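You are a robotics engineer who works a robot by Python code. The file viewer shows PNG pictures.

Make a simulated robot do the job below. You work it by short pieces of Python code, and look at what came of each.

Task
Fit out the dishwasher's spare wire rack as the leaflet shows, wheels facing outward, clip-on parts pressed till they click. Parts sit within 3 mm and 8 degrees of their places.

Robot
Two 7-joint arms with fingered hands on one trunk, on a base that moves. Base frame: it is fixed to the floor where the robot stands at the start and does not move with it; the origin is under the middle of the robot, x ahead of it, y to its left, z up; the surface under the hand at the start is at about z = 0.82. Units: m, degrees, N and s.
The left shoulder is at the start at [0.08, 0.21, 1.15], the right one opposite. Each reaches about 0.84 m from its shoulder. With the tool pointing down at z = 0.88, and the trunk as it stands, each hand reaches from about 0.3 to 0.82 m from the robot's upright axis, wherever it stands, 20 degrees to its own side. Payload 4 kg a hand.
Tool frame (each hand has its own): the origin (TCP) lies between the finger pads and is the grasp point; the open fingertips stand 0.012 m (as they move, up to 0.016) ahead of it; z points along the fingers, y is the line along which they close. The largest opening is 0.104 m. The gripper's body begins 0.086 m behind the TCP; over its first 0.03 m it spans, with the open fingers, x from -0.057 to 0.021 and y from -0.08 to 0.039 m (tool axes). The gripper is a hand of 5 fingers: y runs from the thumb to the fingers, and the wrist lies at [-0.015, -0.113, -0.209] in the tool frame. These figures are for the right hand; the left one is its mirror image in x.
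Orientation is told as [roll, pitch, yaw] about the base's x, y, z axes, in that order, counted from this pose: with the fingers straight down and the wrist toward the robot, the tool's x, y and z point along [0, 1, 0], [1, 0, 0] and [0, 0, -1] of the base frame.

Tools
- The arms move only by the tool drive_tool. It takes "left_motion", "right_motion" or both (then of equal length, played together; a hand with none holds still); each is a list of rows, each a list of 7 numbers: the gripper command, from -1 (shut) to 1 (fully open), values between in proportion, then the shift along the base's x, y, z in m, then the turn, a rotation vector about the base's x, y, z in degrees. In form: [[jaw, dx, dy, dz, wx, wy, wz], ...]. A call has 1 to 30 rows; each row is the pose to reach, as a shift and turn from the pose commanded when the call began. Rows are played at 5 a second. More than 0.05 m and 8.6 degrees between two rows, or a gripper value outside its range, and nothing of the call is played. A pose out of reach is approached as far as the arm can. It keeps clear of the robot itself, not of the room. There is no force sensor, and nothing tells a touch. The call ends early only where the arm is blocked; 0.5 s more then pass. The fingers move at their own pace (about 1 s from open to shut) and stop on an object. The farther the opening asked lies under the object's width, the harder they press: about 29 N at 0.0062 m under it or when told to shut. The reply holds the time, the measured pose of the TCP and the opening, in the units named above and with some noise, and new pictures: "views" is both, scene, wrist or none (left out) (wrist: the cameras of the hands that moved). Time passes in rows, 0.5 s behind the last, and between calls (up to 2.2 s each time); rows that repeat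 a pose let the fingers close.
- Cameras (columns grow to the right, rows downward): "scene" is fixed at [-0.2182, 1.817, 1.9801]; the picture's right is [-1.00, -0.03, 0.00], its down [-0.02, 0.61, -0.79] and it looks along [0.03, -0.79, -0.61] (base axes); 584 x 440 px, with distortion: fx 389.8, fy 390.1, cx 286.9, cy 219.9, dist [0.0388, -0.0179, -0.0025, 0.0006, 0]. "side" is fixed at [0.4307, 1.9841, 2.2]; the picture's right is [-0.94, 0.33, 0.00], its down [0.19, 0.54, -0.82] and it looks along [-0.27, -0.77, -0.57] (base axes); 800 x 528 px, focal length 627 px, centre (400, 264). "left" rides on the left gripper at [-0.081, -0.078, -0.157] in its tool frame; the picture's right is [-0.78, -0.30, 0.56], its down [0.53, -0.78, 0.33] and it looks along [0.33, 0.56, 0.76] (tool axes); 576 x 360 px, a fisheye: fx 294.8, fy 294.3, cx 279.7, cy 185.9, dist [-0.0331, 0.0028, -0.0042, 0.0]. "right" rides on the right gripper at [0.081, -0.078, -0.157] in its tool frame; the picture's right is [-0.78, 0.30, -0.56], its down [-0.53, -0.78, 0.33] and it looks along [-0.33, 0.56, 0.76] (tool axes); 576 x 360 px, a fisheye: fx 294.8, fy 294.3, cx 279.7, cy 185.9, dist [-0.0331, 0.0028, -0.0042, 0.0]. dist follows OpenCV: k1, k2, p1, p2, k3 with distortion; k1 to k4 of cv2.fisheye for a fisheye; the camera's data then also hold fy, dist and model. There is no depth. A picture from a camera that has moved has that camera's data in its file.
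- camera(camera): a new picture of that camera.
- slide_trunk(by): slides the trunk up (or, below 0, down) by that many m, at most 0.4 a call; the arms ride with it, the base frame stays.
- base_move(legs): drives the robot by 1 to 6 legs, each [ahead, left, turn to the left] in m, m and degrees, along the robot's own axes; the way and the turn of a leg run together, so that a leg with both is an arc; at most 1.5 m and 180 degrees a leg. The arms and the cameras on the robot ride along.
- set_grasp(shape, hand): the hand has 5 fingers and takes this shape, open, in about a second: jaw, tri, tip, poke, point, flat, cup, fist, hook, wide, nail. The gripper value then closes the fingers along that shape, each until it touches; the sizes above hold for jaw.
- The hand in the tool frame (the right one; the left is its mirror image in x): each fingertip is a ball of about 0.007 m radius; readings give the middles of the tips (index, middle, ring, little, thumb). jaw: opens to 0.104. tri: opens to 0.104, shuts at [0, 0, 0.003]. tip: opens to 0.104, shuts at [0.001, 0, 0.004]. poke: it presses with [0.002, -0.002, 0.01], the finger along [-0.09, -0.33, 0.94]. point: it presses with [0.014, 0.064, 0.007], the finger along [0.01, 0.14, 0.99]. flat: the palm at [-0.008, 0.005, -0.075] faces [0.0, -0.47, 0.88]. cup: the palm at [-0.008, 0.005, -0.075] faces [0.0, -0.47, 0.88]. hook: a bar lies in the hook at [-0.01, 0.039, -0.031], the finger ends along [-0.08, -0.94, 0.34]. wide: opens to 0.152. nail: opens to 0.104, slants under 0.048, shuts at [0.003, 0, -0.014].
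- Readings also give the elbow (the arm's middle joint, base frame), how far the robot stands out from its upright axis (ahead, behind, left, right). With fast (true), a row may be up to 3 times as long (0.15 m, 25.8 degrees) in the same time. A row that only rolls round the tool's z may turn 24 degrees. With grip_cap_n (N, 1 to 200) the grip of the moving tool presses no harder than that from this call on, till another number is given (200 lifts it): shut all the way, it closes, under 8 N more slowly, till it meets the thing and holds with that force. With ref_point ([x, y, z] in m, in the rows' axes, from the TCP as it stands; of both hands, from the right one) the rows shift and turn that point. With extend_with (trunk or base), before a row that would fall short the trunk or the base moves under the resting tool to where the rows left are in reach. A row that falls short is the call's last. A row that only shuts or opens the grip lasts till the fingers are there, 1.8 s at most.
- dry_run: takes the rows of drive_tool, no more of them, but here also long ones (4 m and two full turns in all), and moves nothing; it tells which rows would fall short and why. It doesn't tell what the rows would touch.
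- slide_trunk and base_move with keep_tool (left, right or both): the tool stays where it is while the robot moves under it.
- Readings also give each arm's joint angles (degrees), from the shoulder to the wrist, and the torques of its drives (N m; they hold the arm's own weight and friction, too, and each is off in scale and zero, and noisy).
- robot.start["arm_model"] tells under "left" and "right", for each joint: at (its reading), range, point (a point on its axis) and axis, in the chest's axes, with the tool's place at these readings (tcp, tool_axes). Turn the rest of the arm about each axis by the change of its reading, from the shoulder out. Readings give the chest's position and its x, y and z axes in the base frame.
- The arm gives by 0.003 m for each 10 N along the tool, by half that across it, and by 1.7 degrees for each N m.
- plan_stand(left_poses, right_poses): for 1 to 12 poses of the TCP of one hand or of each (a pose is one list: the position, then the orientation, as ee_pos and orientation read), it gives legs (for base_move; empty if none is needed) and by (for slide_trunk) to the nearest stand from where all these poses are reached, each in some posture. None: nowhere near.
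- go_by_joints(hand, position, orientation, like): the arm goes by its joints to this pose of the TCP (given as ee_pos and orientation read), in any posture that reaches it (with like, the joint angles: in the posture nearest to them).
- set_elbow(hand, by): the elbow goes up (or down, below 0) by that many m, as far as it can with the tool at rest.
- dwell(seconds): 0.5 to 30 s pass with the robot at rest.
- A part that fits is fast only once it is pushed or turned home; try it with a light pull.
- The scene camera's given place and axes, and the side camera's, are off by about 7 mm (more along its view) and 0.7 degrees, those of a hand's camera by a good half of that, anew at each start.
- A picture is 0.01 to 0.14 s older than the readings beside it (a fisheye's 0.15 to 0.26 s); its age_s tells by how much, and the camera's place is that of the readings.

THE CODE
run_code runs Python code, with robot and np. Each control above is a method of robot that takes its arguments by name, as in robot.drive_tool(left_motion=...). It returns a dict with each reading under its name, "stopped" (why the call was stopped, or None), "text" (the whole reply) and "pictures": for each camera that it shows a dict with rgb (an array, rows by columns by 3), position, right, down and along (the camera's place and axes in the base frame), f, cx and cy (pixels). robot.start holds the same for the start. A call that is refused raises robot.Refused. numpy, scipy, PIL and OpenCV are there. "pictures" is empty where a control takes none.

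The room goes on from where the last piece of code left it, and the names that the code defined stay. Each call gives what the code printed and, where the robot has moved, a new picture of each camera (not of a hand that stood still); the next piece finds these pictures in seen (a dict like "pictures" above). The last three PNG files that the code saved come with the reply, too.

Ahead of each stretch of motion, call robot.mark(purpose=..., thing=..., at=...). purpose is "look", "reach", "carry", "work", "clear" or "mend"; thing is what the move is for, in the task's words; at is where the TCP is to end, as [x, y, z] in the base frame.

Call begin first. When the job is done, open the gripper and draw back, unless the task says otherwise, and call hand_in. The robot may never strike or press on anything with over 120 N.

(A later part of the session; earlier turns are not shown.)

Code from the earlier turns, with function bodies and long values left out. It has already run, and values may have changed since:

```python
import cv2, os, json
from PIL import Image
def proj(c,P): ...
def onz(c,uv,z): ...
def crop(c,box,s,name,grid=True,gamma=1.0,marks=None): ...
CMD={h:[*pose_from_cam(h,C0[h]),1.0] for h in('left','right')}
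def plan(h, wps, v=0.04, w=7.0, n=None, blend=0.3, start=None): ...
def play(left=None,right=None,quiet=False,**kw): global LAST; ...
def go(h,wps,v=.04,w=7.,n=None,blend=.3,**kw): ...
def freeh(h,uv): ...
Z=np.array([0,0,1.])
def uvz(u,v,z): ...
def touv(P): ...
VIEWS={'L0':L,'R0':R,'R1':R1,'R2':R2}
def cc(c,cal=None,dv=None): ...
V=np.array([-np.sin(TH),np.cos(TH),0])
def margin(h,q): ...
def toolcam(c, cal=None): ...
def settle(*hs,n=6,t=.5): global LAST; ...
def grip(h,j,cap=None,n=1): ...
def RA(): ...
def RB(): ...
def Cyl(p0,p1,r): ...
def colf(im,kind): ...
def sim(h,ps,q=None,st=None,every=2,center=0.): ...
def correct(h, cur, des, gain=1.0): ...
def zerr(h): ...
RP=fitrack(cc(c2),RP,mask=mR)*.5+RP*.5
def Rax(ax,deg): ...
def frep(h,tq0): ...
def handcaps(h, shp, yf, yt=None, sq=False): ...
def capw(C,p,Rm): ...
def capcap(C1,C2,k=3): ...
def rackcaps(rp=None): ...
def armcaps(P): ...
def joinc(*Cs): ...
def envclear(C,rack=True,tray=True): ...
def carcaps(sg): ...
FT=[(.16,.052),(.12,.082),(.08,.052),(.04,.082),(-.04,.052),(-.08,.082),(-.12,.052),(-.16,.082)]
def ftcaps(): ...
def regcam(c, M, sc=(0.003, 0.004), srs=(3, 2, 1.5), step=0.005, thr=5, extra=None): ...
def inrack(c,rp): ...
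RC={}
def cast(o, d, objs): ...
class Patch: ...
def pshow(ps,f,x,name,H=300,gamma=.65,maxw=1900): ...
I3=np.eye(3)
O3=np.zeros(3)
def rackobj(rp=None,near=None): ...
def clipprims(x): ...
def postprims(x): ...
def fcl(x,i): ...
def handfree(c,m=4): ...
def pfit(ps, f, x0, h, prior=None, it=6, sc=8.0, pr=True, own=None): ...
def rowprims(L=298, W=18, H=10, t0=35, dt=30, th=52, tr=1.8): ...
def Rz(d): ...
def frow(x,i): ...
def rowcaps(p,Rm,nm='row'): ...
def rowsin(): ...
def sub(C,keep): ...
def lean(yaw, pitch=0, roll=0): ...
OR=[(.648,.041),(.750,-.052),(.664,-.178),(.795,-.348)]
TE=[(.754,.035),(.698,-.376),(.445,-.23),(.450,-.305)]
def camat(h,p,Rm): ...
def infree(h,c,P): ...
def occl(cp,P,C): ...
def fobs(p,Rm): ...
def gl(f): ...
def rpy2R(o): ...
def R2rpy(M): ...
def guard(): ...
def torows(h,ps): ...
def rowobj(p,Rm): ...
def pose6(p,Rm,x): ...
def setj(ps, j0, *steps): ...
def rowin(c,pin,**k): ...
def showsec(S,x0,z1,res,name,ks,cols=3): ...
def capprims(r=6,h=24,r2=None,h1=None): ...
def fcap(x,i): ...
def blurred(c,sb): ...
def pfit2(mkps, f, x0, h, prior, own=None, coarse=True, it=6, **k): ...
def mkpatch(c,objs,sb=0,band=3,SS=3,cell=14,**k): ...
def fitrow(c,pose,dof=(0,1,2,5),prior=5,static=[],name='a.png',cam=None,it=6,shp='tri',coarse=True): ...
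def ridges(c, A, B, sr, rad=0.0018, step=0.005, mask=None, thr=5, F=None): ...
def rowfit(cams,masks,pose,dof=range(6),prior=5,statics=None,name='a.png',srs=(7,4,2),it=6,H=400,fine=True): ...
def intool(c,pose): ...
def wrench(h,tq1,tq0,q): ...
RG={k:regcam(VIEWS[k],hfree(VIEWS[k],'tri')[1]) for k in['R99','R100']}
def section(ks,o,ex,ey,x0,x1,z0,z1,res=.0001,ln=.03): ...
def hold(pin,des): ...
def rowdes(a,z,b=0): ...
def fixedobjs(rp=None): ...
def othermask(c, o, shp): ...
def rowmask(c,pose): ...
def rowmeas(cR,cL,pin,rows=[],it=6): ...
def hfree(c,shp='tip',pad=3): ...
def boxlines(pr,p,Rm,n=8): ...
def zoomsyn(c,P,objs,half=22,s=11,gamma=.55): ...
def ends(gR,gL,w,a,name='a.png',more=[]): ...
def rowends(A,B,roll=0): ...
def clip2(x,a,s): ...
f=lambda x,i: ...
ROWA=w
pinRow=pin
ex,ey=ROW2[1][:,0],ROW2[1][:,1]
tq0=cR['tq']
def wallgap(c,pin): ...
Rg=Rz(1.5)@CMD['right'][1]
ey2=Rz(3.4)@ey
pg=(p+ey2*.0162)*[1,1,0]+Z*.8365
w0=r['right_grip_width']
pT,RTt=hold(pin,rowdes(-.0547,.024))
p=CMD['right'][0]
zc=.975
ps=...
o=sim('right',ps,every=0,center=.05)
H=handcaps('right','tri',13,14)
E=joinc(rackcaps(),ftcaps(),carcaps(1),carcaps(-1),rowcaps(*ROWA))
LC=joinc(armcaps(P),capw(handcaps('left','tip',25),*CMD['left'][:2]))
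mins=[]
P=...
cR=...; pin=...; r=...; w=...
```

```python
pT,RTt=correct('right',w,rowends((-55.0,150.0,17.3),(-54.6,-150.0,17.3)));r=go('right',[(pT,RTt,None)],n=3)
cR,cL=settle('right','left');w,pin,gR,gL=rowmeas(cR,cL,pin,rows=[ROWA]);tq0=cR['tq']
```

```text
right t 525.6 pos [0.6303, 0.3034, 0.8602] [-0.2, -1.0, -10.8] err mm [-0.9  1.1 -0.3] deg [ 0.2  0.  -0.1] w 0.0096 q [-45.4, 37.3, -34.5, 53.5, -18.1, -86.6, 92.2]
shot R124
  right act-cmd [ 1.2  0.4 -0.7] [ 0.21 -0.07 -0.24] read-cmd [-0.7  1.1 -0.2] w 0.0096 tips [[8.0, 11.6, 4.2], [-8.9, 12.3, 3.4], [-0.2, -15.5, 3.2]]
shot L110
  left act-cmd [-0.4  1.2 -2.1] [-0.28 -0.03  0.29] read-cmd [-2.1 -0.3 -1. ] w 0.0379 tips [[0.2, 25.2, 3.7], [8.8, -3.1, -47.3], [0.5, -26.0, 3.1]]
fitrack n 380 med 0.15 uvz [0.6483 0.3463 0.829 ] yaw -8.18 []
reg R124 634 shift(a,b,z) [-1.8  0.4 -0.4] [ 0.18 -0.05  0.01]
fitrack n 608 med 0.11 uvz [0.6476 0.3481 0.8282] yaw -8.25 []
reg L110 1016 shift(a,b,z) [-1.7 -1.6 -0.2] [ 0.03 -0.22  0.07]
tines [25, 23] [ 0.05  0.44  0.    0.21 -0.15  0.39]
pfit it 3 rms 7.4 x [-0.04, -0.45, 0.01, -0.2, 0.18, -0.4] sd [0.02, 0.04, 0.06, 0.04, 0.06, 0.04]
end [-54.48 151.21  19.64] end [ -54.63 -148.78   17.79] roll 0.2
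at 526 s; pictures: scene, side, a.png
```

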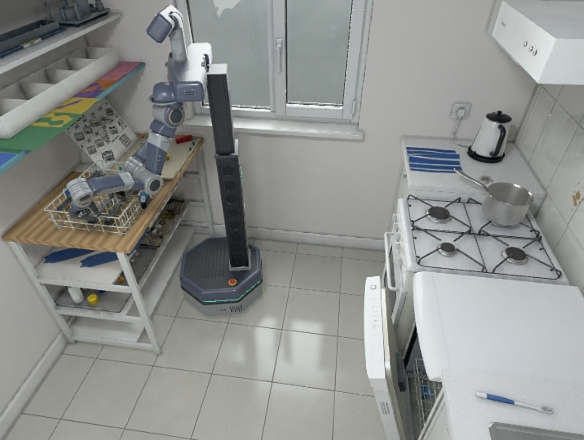

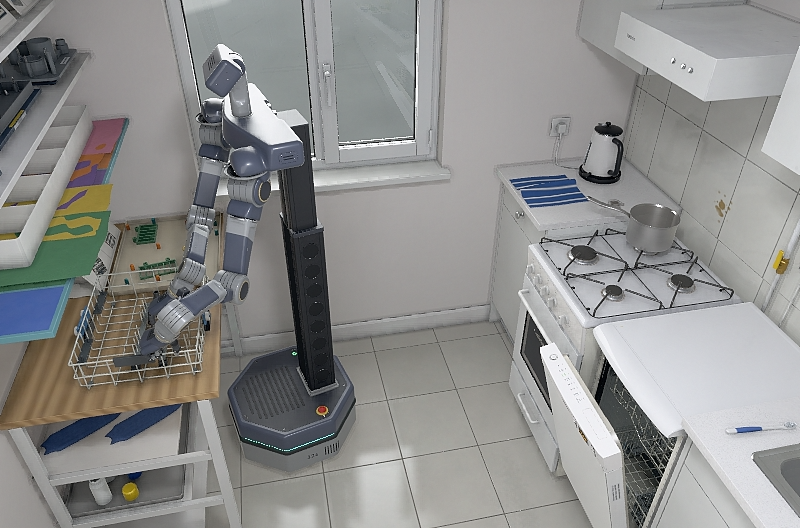

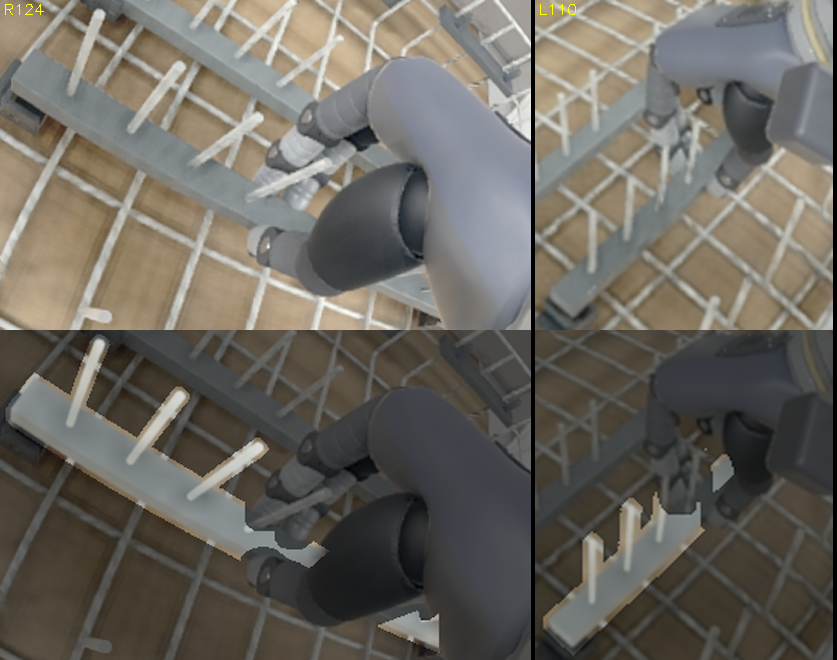

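```python
p=CMD['right'][0]
r=go('right',[(p-RB()*.001-RA()*.0002-Z*.0045,None,None),(p-RB()*.0016-RA()*.0002-Z*.0095,None,None)],n=5);F=frep('right',tq0)
cR,cL=settle('right','left');w,pin,gR,gL=rowmeas(cR,cL,pin,rows=[ROWA])
```

```text
right t 527.2 pos [0.63, 0.3008, 0.8506] [-0.2, -1.0, -10.8] err mm [-0.8  0.  -0.4] deg [ 0.2  0.  -0.1] w 0.0096 q [-45.5, 36.9, -34.6, 52.5, -18.3, -85.4, 92.9]
  F(a,b,z) [ 0.1 -0.3  0.3] err [-0.7 -0.1 -0.4] w 0.0096
shot R125
  right act-cmd [-0.2  1.1  1.2] [ 0.15 -0.03 -0.31] read-cmd [-1.1  0.1 -0.4] w 0.0096 tips [[8.0, 11.6, 4.2], [-8.9, 12.3, 3.4], [-0.2, -15.5, 3.2]]
shot L111
  left act-cmd [-0.4  1.2 -2.1] [-0.28 -0.03  0.29] read-cmd [-2.1 -0.3 -1. ] w 0.0379 tips [[0.2, 25.2, 3.7], [8.8, -3.1, -47.3], [0.5, -26.0, 3.1]]
fitrack n 359 med 0.16 uvz [0.647  0.3467 0.8297] yaw -8.26 []
reg R125 607 shift(a,b,z) [-0.5 -0.1 -1.2] [ 0.24 -0.06  0.09]
fitrack n 609 med 0.10 uvz [0.6476 0.3481 0.8282] yaw -8.25 []
reg L111 1020 shift(a,b,z) [-1.7 -1.6 -0.2] [ 0.02 -0.21  0.07]
tines [25, 23] [ 0.07  0.6  -0.   -0.12 -0.1   1.  ]
pfit it 3 rms 7.9 x [-0.04, -0.48, 0.02, 0.13, 0.13, -0.83] sd [0.02, 0.04, 0.06, 0.04, 0.06, 0.05]
end [-54.97 149.62  11.39] end [ -54.69 -150.37    9.49] roll 0.2
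at 528 s; pictures: scene, right, side, a.png
```

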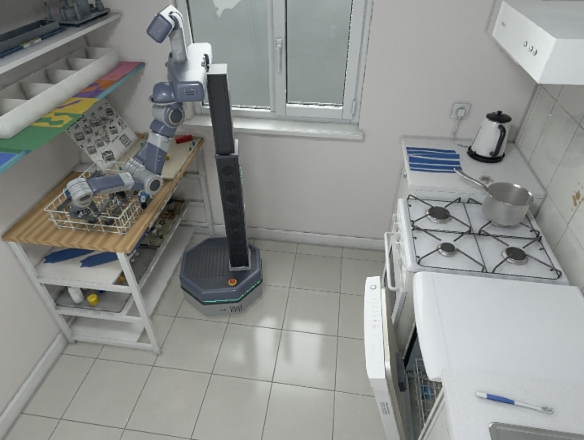

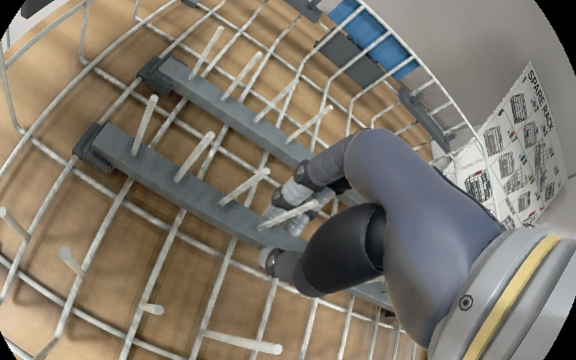

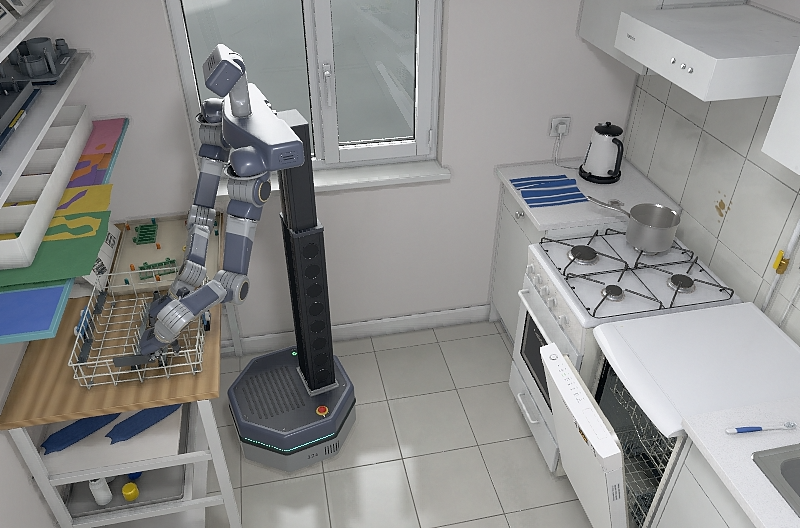

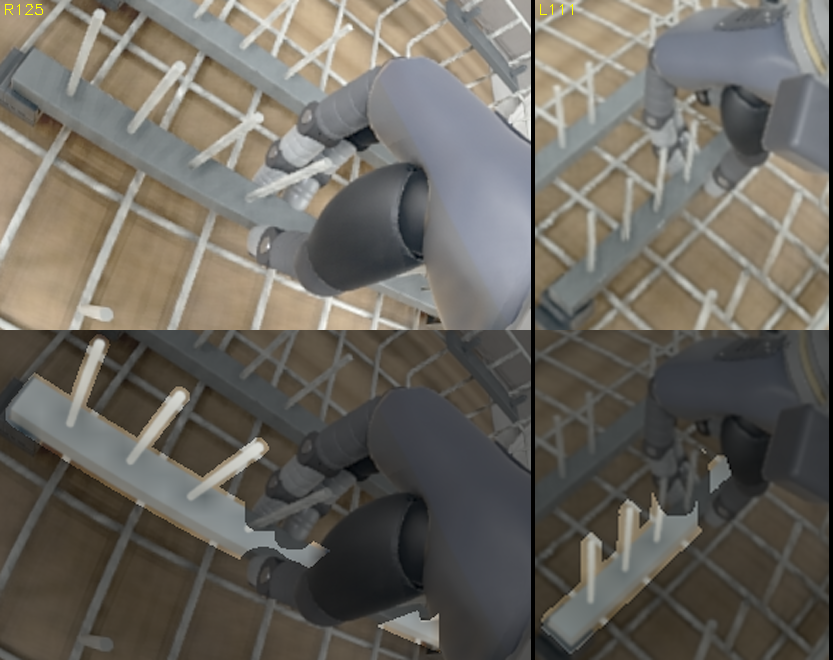

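```python
robot.mark(purpose='work',thing='second tine row',at=(CMD['right'][0]-Z*.006).tolist())
r=go('right',[(CMD['right'][0]-Z*.015,None,None)],n=6,grip_cap_n=24);F=frep('right',tq0)
cR,cL=settle('right','left');w,pin,gR,gL=rowmeas(cR,cL,pin,rows=[ROWA]);e=zerr('right')[2]*1e-3
r=go('right',[(CMD['right'][0]+Z*(e+.004),None,None)],n=4);F=frep('right',tq0)
cR,cL=settle('right','left');w,pin,gR,gL=rowmeas(cR,cL,pin,rows=[ROWA])
```

```text
right t 529.2 pos [0.6311, 0.3017, 0.8452] [0.2, -1.2, -10.8] err mm [0.3 0.9 9.2] deg [ 0.6 -0.2 -0.1] w 0.0087 q [-45.9, 37.1, -34.5, 50.6, -18.4, -83.8, 93.9]
  F(a,b,z) [-2.4 -3.7 17.2] err [0.2 1.  9.2] w 0.0087
shot R126
  right act-cmd [-0.5  1.6 10.2] [ 0.55 -0.33 -0.32] read-cmd [0.3 1.  9.2] w 0.0087 tips [[7.0, 10.4, 3.9], [-7.4, 11.5, 3.1], [-0.8, -15.1, 2.5]]
shot L112
  left act-cmd [-1.2 -0.5 -0.4] [-0.22 -0.16  0.33] read-cmd [-2.5 -0.8 -0.7] w 0.0379 tips [[0.2, 25.2, 3.7], [8.8, -3.1, -47.3], [0.5, -26.0, 3.1]]
fitrack n 352 med 0.16 uvz [0.6464 0.3464 0.8302] yaw -8.23 []
reg R126 584 shift(a,b,z) [ 0.1  0.3 -1.6] [ 0.18 -0.04  0.06]
fitrack n 599 med 0.11 uvz [0.648  0.3473 0.8296] yaw -8.23 []
reg L112 1006 shift(a,b,z) [-1.9 -0.7 -1.3] [ 0.   -0.13  0.03]
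tines [26, 23] [ 0.51 -0.36  0.01 -0.6  -1.63  0.49]
pfit it 2 rms 7.7 x [0.02, -0.03, 1.19, 0.16, -0.05, -0.39] sd [0.02, 0.04, 0.06, 0.04, 0.07, 0.06]
end [-55.12 150.05   5.26] end [ -54.85 -149.95    4.88] roll -0.0
right t 531.0 pos [0.6303, 0.3004, 0.8492] [-0.2, -1.0, -10.9] err mm [-0.5 -0.4  0. ] deg [ 0.2  0.  -0.2] w 0.0082 q [-45.4, 36.6, -34.4, 52.6, -18.5, -85.2, 92.9]
  F(a,b,z) [0.1 0.3 0.3] err [-0.4 -0.4  0. ] w 0.0082
shot R127
  right act-cmd [2.  0.7 1.4] [ 0.25 -0.13 -0.19] read-cmd [-0.6 -0.3  0. ] w 0.0083 tips [[9.3, 11.3, 3.7], [-8.2, 12.7, 2.7], [-0.4, -16.8, 3.1]]
shot L113
  left act-cmd [-0.3  1.  -0.4] [-0.3  -0.09  0.28] read-cmd [-1.2  1.1 -0.6] w 0.0379 tips [[0.2, 25.2, 3.7], [8.8, -3.1, -47.3], [0.5, -26.0, 3.1]]
fitrack n 351 med 0.14 uvz [0.6488 0.3479 0.8302] yaw -8.16 []
reg R127 598 shift(a,b,z) [-2.2 -1.2 -1.4] [ 0.13  0.02 -0.03]
fitrack n 609 med 0.10 uvz [0.6477 0.3478 0.8301] yaw -8.27 []
reg L113 1017 shift(a,b,z) [-1.7 -1.4 -1.7] [ 0.03 -0.15  0.08]
tines [22, 22] [-1.07  0.19  0.    0.18  0.43  0.97]
pfit it 3 rms 8.2 x [-0.07, -0.16, -1.01, 0.78, -0.03, -1.31] sd [0.02, 0.04, 0.06, 0.04, 0.06, 0.05]
end [-54.59 149.1    8.4 ] end [ -54.81 -150.9     9.2 ] roll 0.7
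at 531 s; pictures: scene, side, a.png
```

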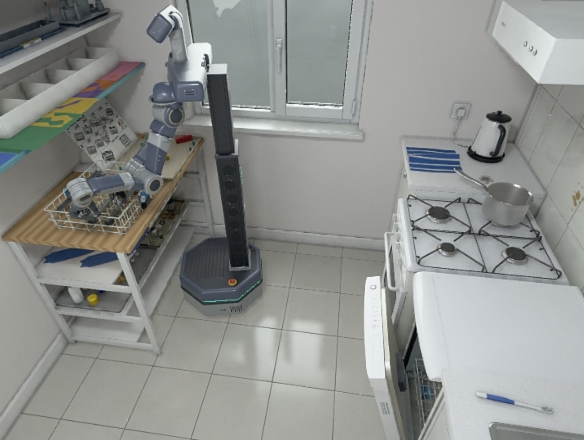

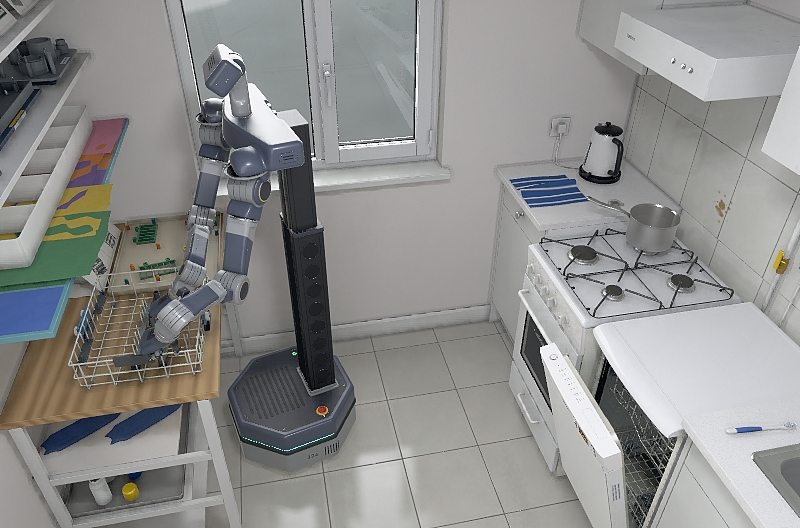

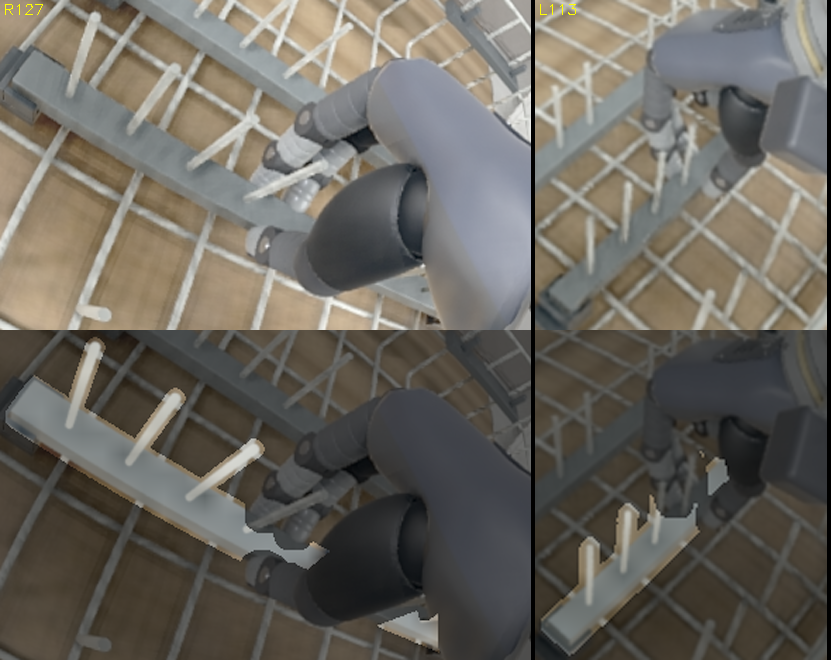

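```python
r=go('right',[(CMD['right'][0]-Z*.007+RB()*.0007,None,None)],n=3);F=frep('right',tq0)
cR,cL=settle('right','left');w,pin,gR,gL=rowmeas(cR,cL,pin,rows=[ROWA]);ROWB=w
for k in['L93']: RG[k]=regcam(VIEWS[k],hfree(VIEWS[k],'tip')[1])
cams=[inrack(gR,RP),inrack(RG['L93'],RP),inrack(gL,RP),RC['R73'],RC['R91'],RC['L3'],inrack(RG['R93'],RP),RC['L9'],RC['R82']]
o=[]
for b,h in FT:
    row=[]
    for c in cams:
        q=proj(c,np.array([-.1275,b,h]))
        if 8<q[0]<568 and 8<q[1]<352 and freeh(c['hand'],q[None])[0]>3: t=zoomsyn(c,np.array([-.1275,b,h-.003]),[(1,[Cyl([-.1275,b,0],[-.1275,b,h],.002)],O3,I3)],half=10,s=10,gamma=.9)[200:]
        else: t=np.zeros((200,200,3),np.uint8)
        row.append(t)
    o.append(np.hstack(row))
Image.fromarray(np.vstack(o)).save('b.png')
```

```text
right t 532.3 pos [0.6297, 0.3019, 0.8459] [0.0, -1.1, -10.8] err mm [-1.2  0.4  3.7] deg [ 0.4 -0.1 -0.1] w 0.0084 q [-46.0, 37.0, -34.3, 50.9, -18.4, -84.2, 93.7]
  F(a,b,z) [-0.9 -1.9  7.9] err [-1.2  0.3  3.7] w 0.0084
shot R128
  right act-cmd [-0.5  1.5  4.4] [ 0.4  -0.1  -0.24] read-cmd [-1.1  0.5  3.6] w 0.0084 tips [[9.3, 11.3, 3.7], [-8.2, 12.7, 2.7], [-0.1, -15.6, 3.3]]
shot L114
  left act-cmd [-0.7  0.6 -0.3] [-0.28 -0.11  0.28] read-cmd [-1.2  0.7 -1.5] w 0.0379 tips [[0.2, 25.2, 3.7], [8.8, -3.1, -47.3], [0.5, -26.0, 3.1]]
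fitrack n 359 med 0.13 uvz [0.6464 0.3473 0.8298] yaw -8.18 []
reg R128 587 shift(a,b,z) [ 0.1 -0.5 -1.3] [ 0.12 -0.12 -0.01]
fitrack n 598 med 0.11 uvz [0.6478 0.3479 0.8301] yaw -8.27 []
reg L114 1010 shift(a,b,z) [-1.9 -1.5 -1.8] [ 0.03 -0.16  0.08]
tines [26, 23] [ 0.38  0.01 -0.   -0.98  0.26  0.58]
pfit it 1 rms 7.5 x [-0.0, -0.1, 0.36, 0.24, -0.06, -0.4] sd [0.02, 0.04, 0.06, 0.04, 0.07, 0.06]
end [-55.02 150.5    5.31] end [ -55.02 -149.5     4.95] roll 0.0
fitrack n 866 med 0.14 uvz [0.646  0.3468 0.8282] yaw -8.23 []
reg L93 1428 shift(a,b,z) [-0.5 -0.3 -0.4] [ 0.01 -0.33  0.07]
at 533 s; pictures: scene, right, side, a.png, x.png, b.png
```

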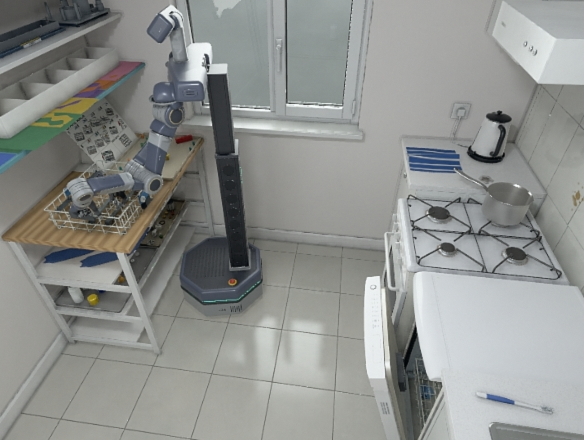

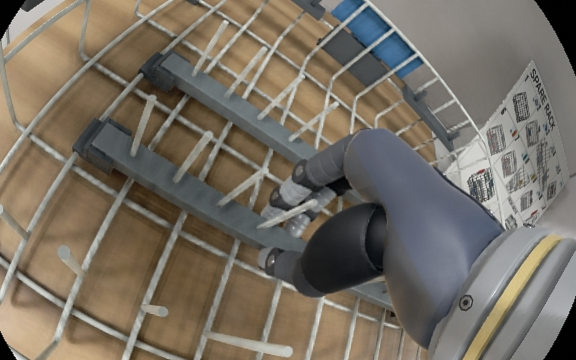

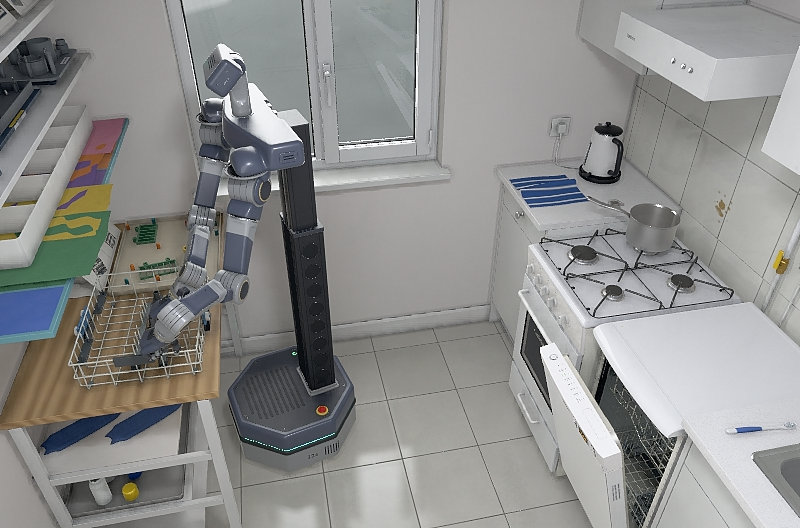

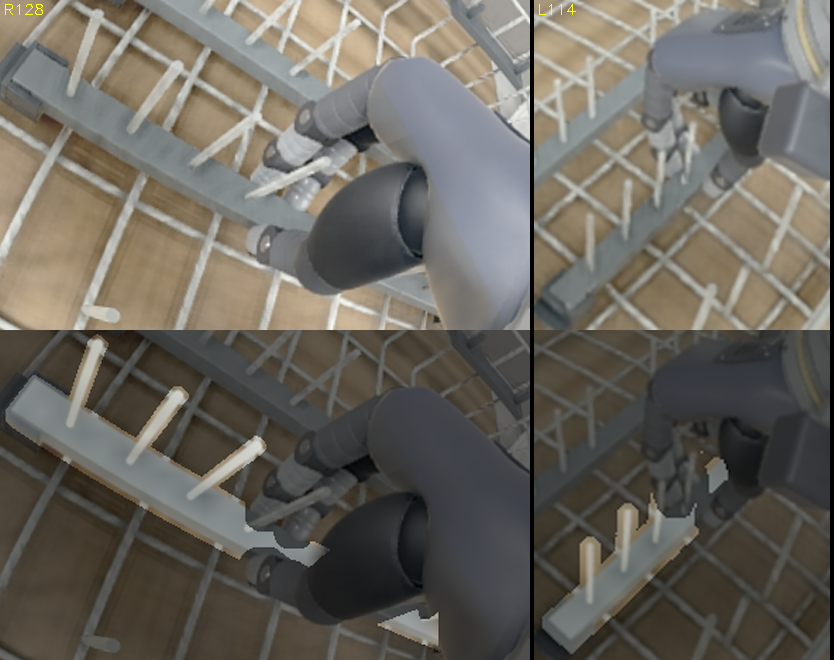

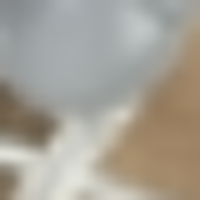

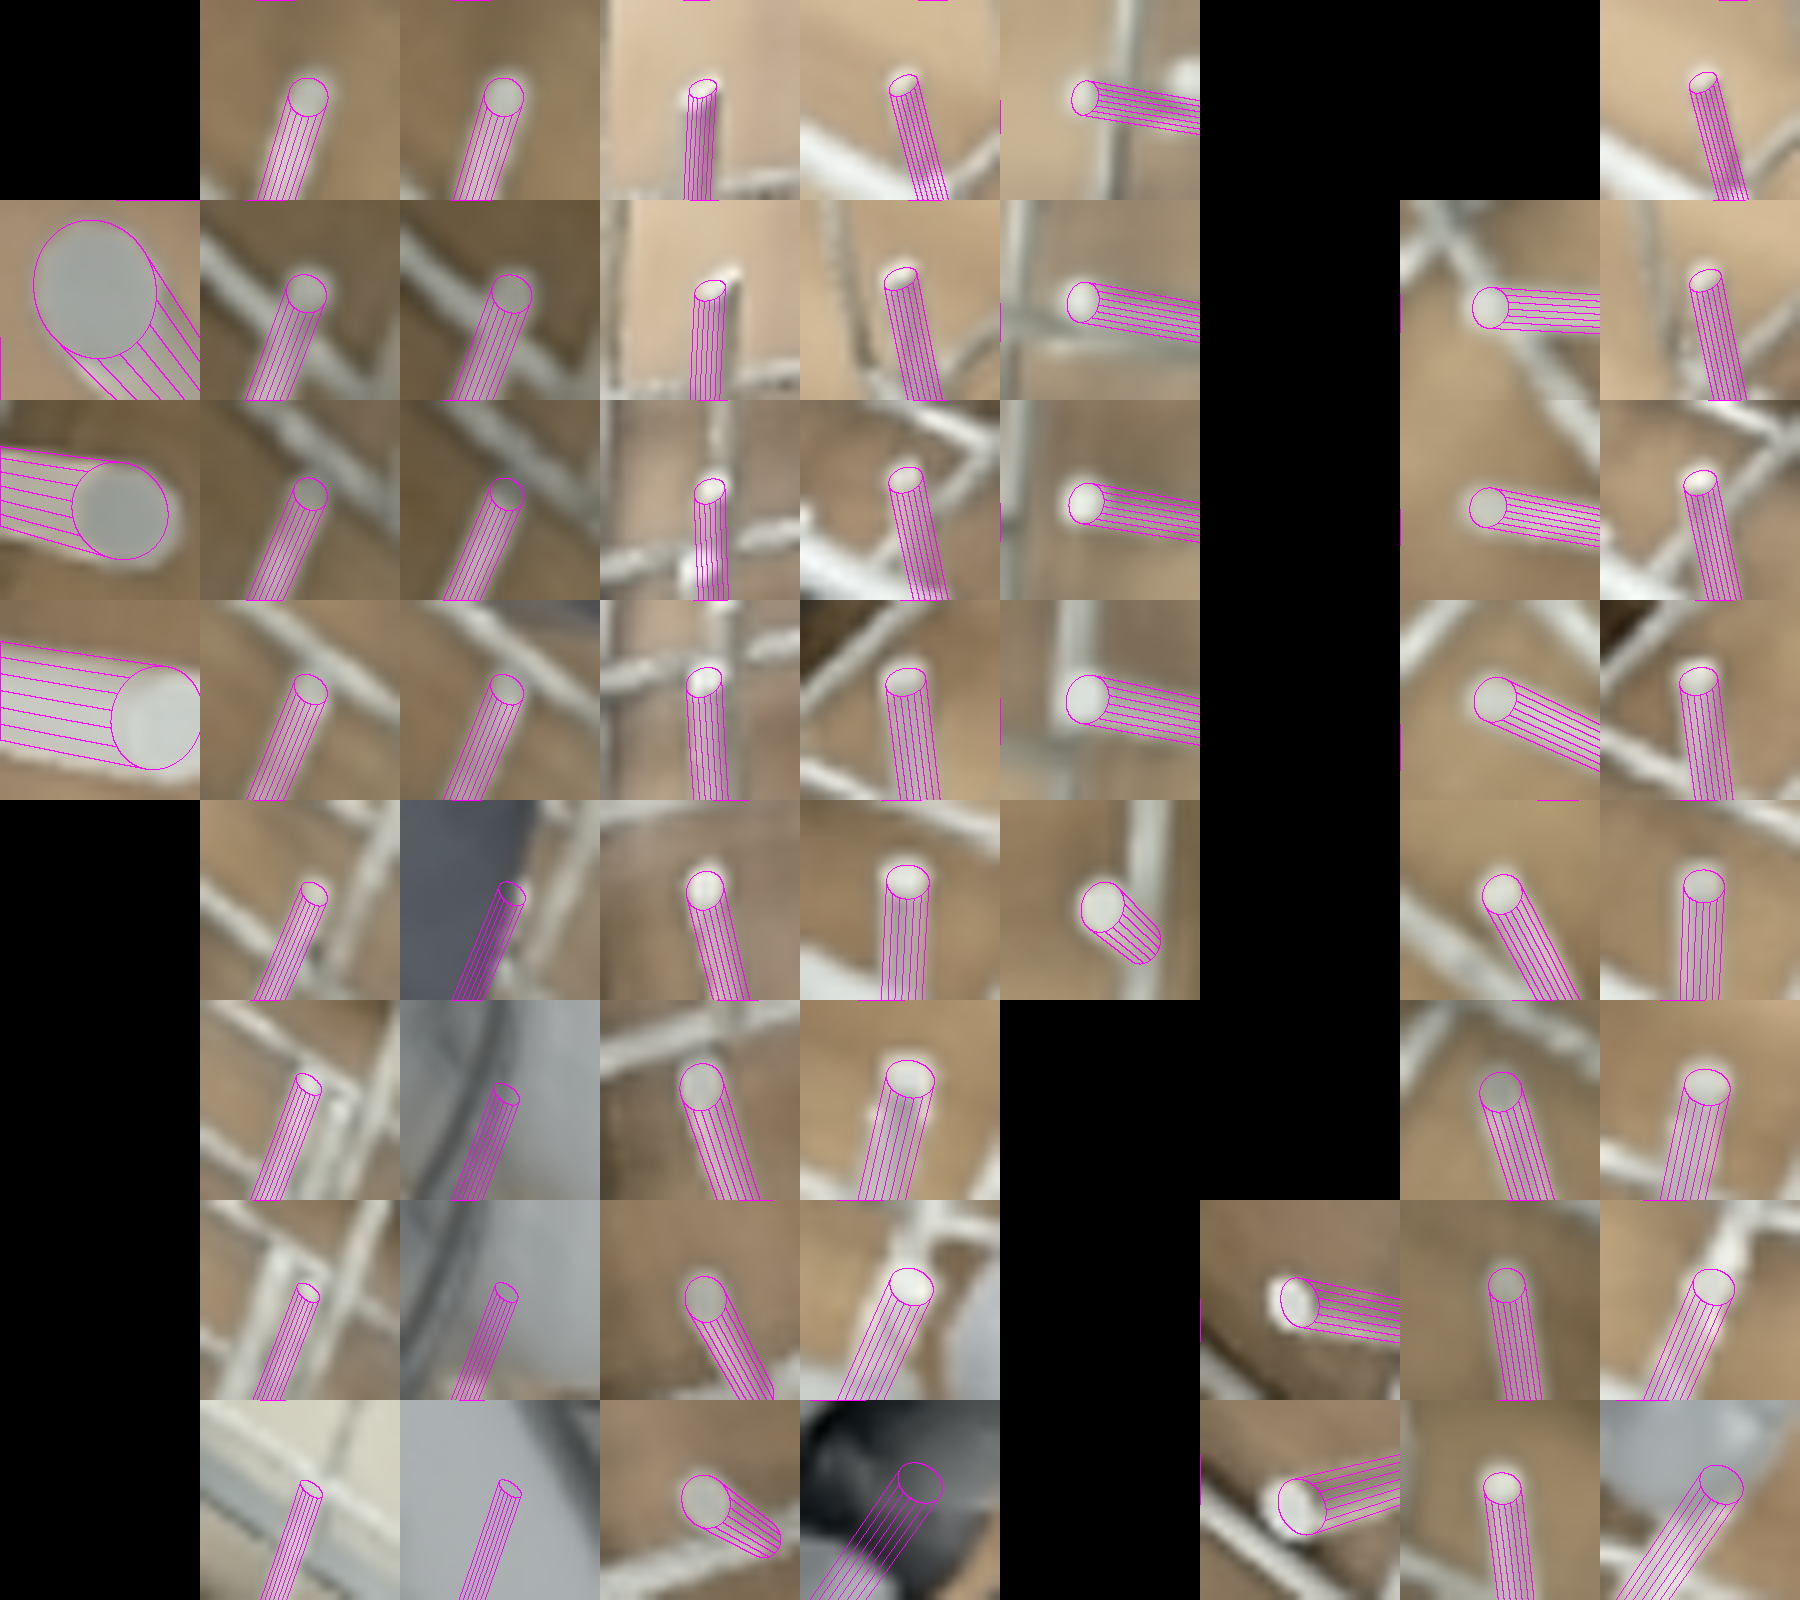

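```python
items=[(0,1),(0,2),(0,3),(1,0),(1,1),(1,3),(3,4),(3,5),(3,6),(4,0),(4,3),(4,4),(4,5),(5,2),(5,3),(7,2),(7,4),(7,6),(7,7),(6,6),(6,7)]
def f(x,i):
    b,h=FT[items[i][1]];h=x[1]*1e-3 if h<.06 else x[2]*1e-3;b=b*x[4]/40;return [(1,[Cyl([x[0]*1e-3,b,h-.02],[x[0]*1e-3,b,h],x[3]*1e-3)],O3,I3),(1,[Cyl([x[0]*1e-3,b,0],[x[0]*1e-3,b,h-.02],x[3]*1e-3)],O3,I3)]
x0=np.array([-127.5,52.5,82.5,2.1,40.]);PS=[]
for i,(ci,k) in enumerate(items):
    c=cams[ci];q=proj(c,np.array([-.1275,FT[k][0],FT[k][1]-.004])).round().astype(int);PS.append(mkpatch(c,f(x0,i),box=[max(q[0]-11,0),max(q[1]-11,0),min(q[0]+11,576),min(q[1]+11,360)],static=[rackobj()],SS=5))
xt=pfit(PS,f,x0,[.15,.25,.25,.08,.05],prior=2,pr=2)
crop(VIEWS['R117'],(160,15,320,150),10,'a.png',grid=False,gamma=.8);crop(VIEWS['R1'],(100,235,210,335),12,'b.png',grid=False,gamma=.8)
def capprims(r=6.2,h=22,ch=2.,r1=4.5): return [Cyl([0,0,0],[0,0,(h-ch)*1e-3],r*1e-3),('cyl',np.array([0,0,(h-ch)*1e-3]),np.array([0,0,h*1e-3]),r*1e-3,0.,r1*1e-3)]
def blob(c,kind,P,rad=16):
    q=proj(c,P).round().astype(int);x0,y0=max(q[0]-rad,0),max(q[1]-rad,0);im=np.asarray(c['rgb'],np.float32)[y0:q[1]+rad,x0:q[0]+rad];m=(colf(im,kind)>.6).astype(np.uint8)
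    n,lb,stt,ce=cv2.connectedComponentsWithStats(m)
    if n<2:return None
    i=1+stt[1:,4].argmax();return ce[i]+[x0,y0],stt[i,4]
cv_=[('R94',0,0),('R64',0,0),('R75',0,1),('R117',0,1),('R64',0,2),('R33',0,2),('R65',0,1),('R117',1,0),('R121',1,0),('R92',1,2),('R92',1,3),('R84',0,3),('R84',1,1),('R92',0,3)]
P0=[onz(cc(k),blob(cc(k),('orange','teal')[t],uvz(*(OR,TE)[t][j],.835))[0],.835)*[1,1,0]+Z*.824 for k,t,j in cv_]
fcap=lambda x,i:[(1,capprims(*x[4*cv_[i][1]:4*cv_[i][1]+4])[:1],P0[i]+[x[8+2*i]*1e-3,x[9+2*i]*1e-3,0],I3),(2,capprims(*x[4*cv_[i][1]:4*cv_[i][1]+4])[1:],P0[i]+[x[8+2*i]*1e-3,x[9+2*i]*1e-3,0],I3)]
x0=np.array([6.2,22,2,4.5]*2+[0,0]*len(cv_),float);PS=[mkpatch(cc(k),fcap(x0,i),band=3,SS=4,cell=30) for i,(k,_,_) in enumerate(cv_)]
x=pfit(PS,fcap,x0,.2,prior=3,own=[[i for i,z in enumerate(cv_) if z[1]==t] for t in(0,1) for _ in range(4)]+[[i//2] for i in range(2*len(cv_))],it=10,sc=12);pshow(PS,fcap,x,'c.png',H=230)
for i,z in enumerate(cv_): print(z,(touv(fcap(x,i)[0][2])*1e3).round(1))
```

```text
pfit it 2 rms 7.8 x [-127.75, 53.31, 83.17, 2.18, 39.91] sd [0.01, 0.08, 0.07, 0.01, 0.01]
pfit it 8 rms 9.6 x [6.47, 23.11, 2.44, 3.97, 6.43, 21.12, 0.19, 3.95, -0.25, 0.16, -0.04, 0.01, -0.42, -0.04, -0.17, 0.56, -0.19, -0.0, 0.19, -0.16, -0.02, 0.1, 0.66, 0.48, 1.69, 1.29, 0.32, -1.24, -0.87, -1.79, 0.49, 0.91, 0.09, 0.99, -0.29, 0.87]
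('R94', 0, 0) [650.   44.2 824. ]
('R64', 0, 0) [649.   46.4 824. ]
('R75', 0, 1) [750.1 -50.6 824. ]
('R117', 0, 1) [751.  -47.1 824. ]
('R64', 0, 2) [ 665.2 -177.6  824. ]
('R33', 0, 2) [ 663.4 -178.2  824. ]
('R65', 0, 1) [751.6 -51.  824. ]
('R117', 1, 0) [754.8  40.8 824. ]
('R121', 1, 0) [756.3  40.1 824. ]
('R92', 1, 2) [ 444.  -228.7  824. ]
('R92', 1, 3) [ 450.3 -304.9  824. ]
('R84', 0, 3) [ 794.7 -347.2  824. ]
('R84', 1, 1) [ 697.5 -375.6  824. ]
('R92', 0, 3) [ 797.3 -346.8  824. ]
at 533 s; pictures: a.png, b.png, c.png
```

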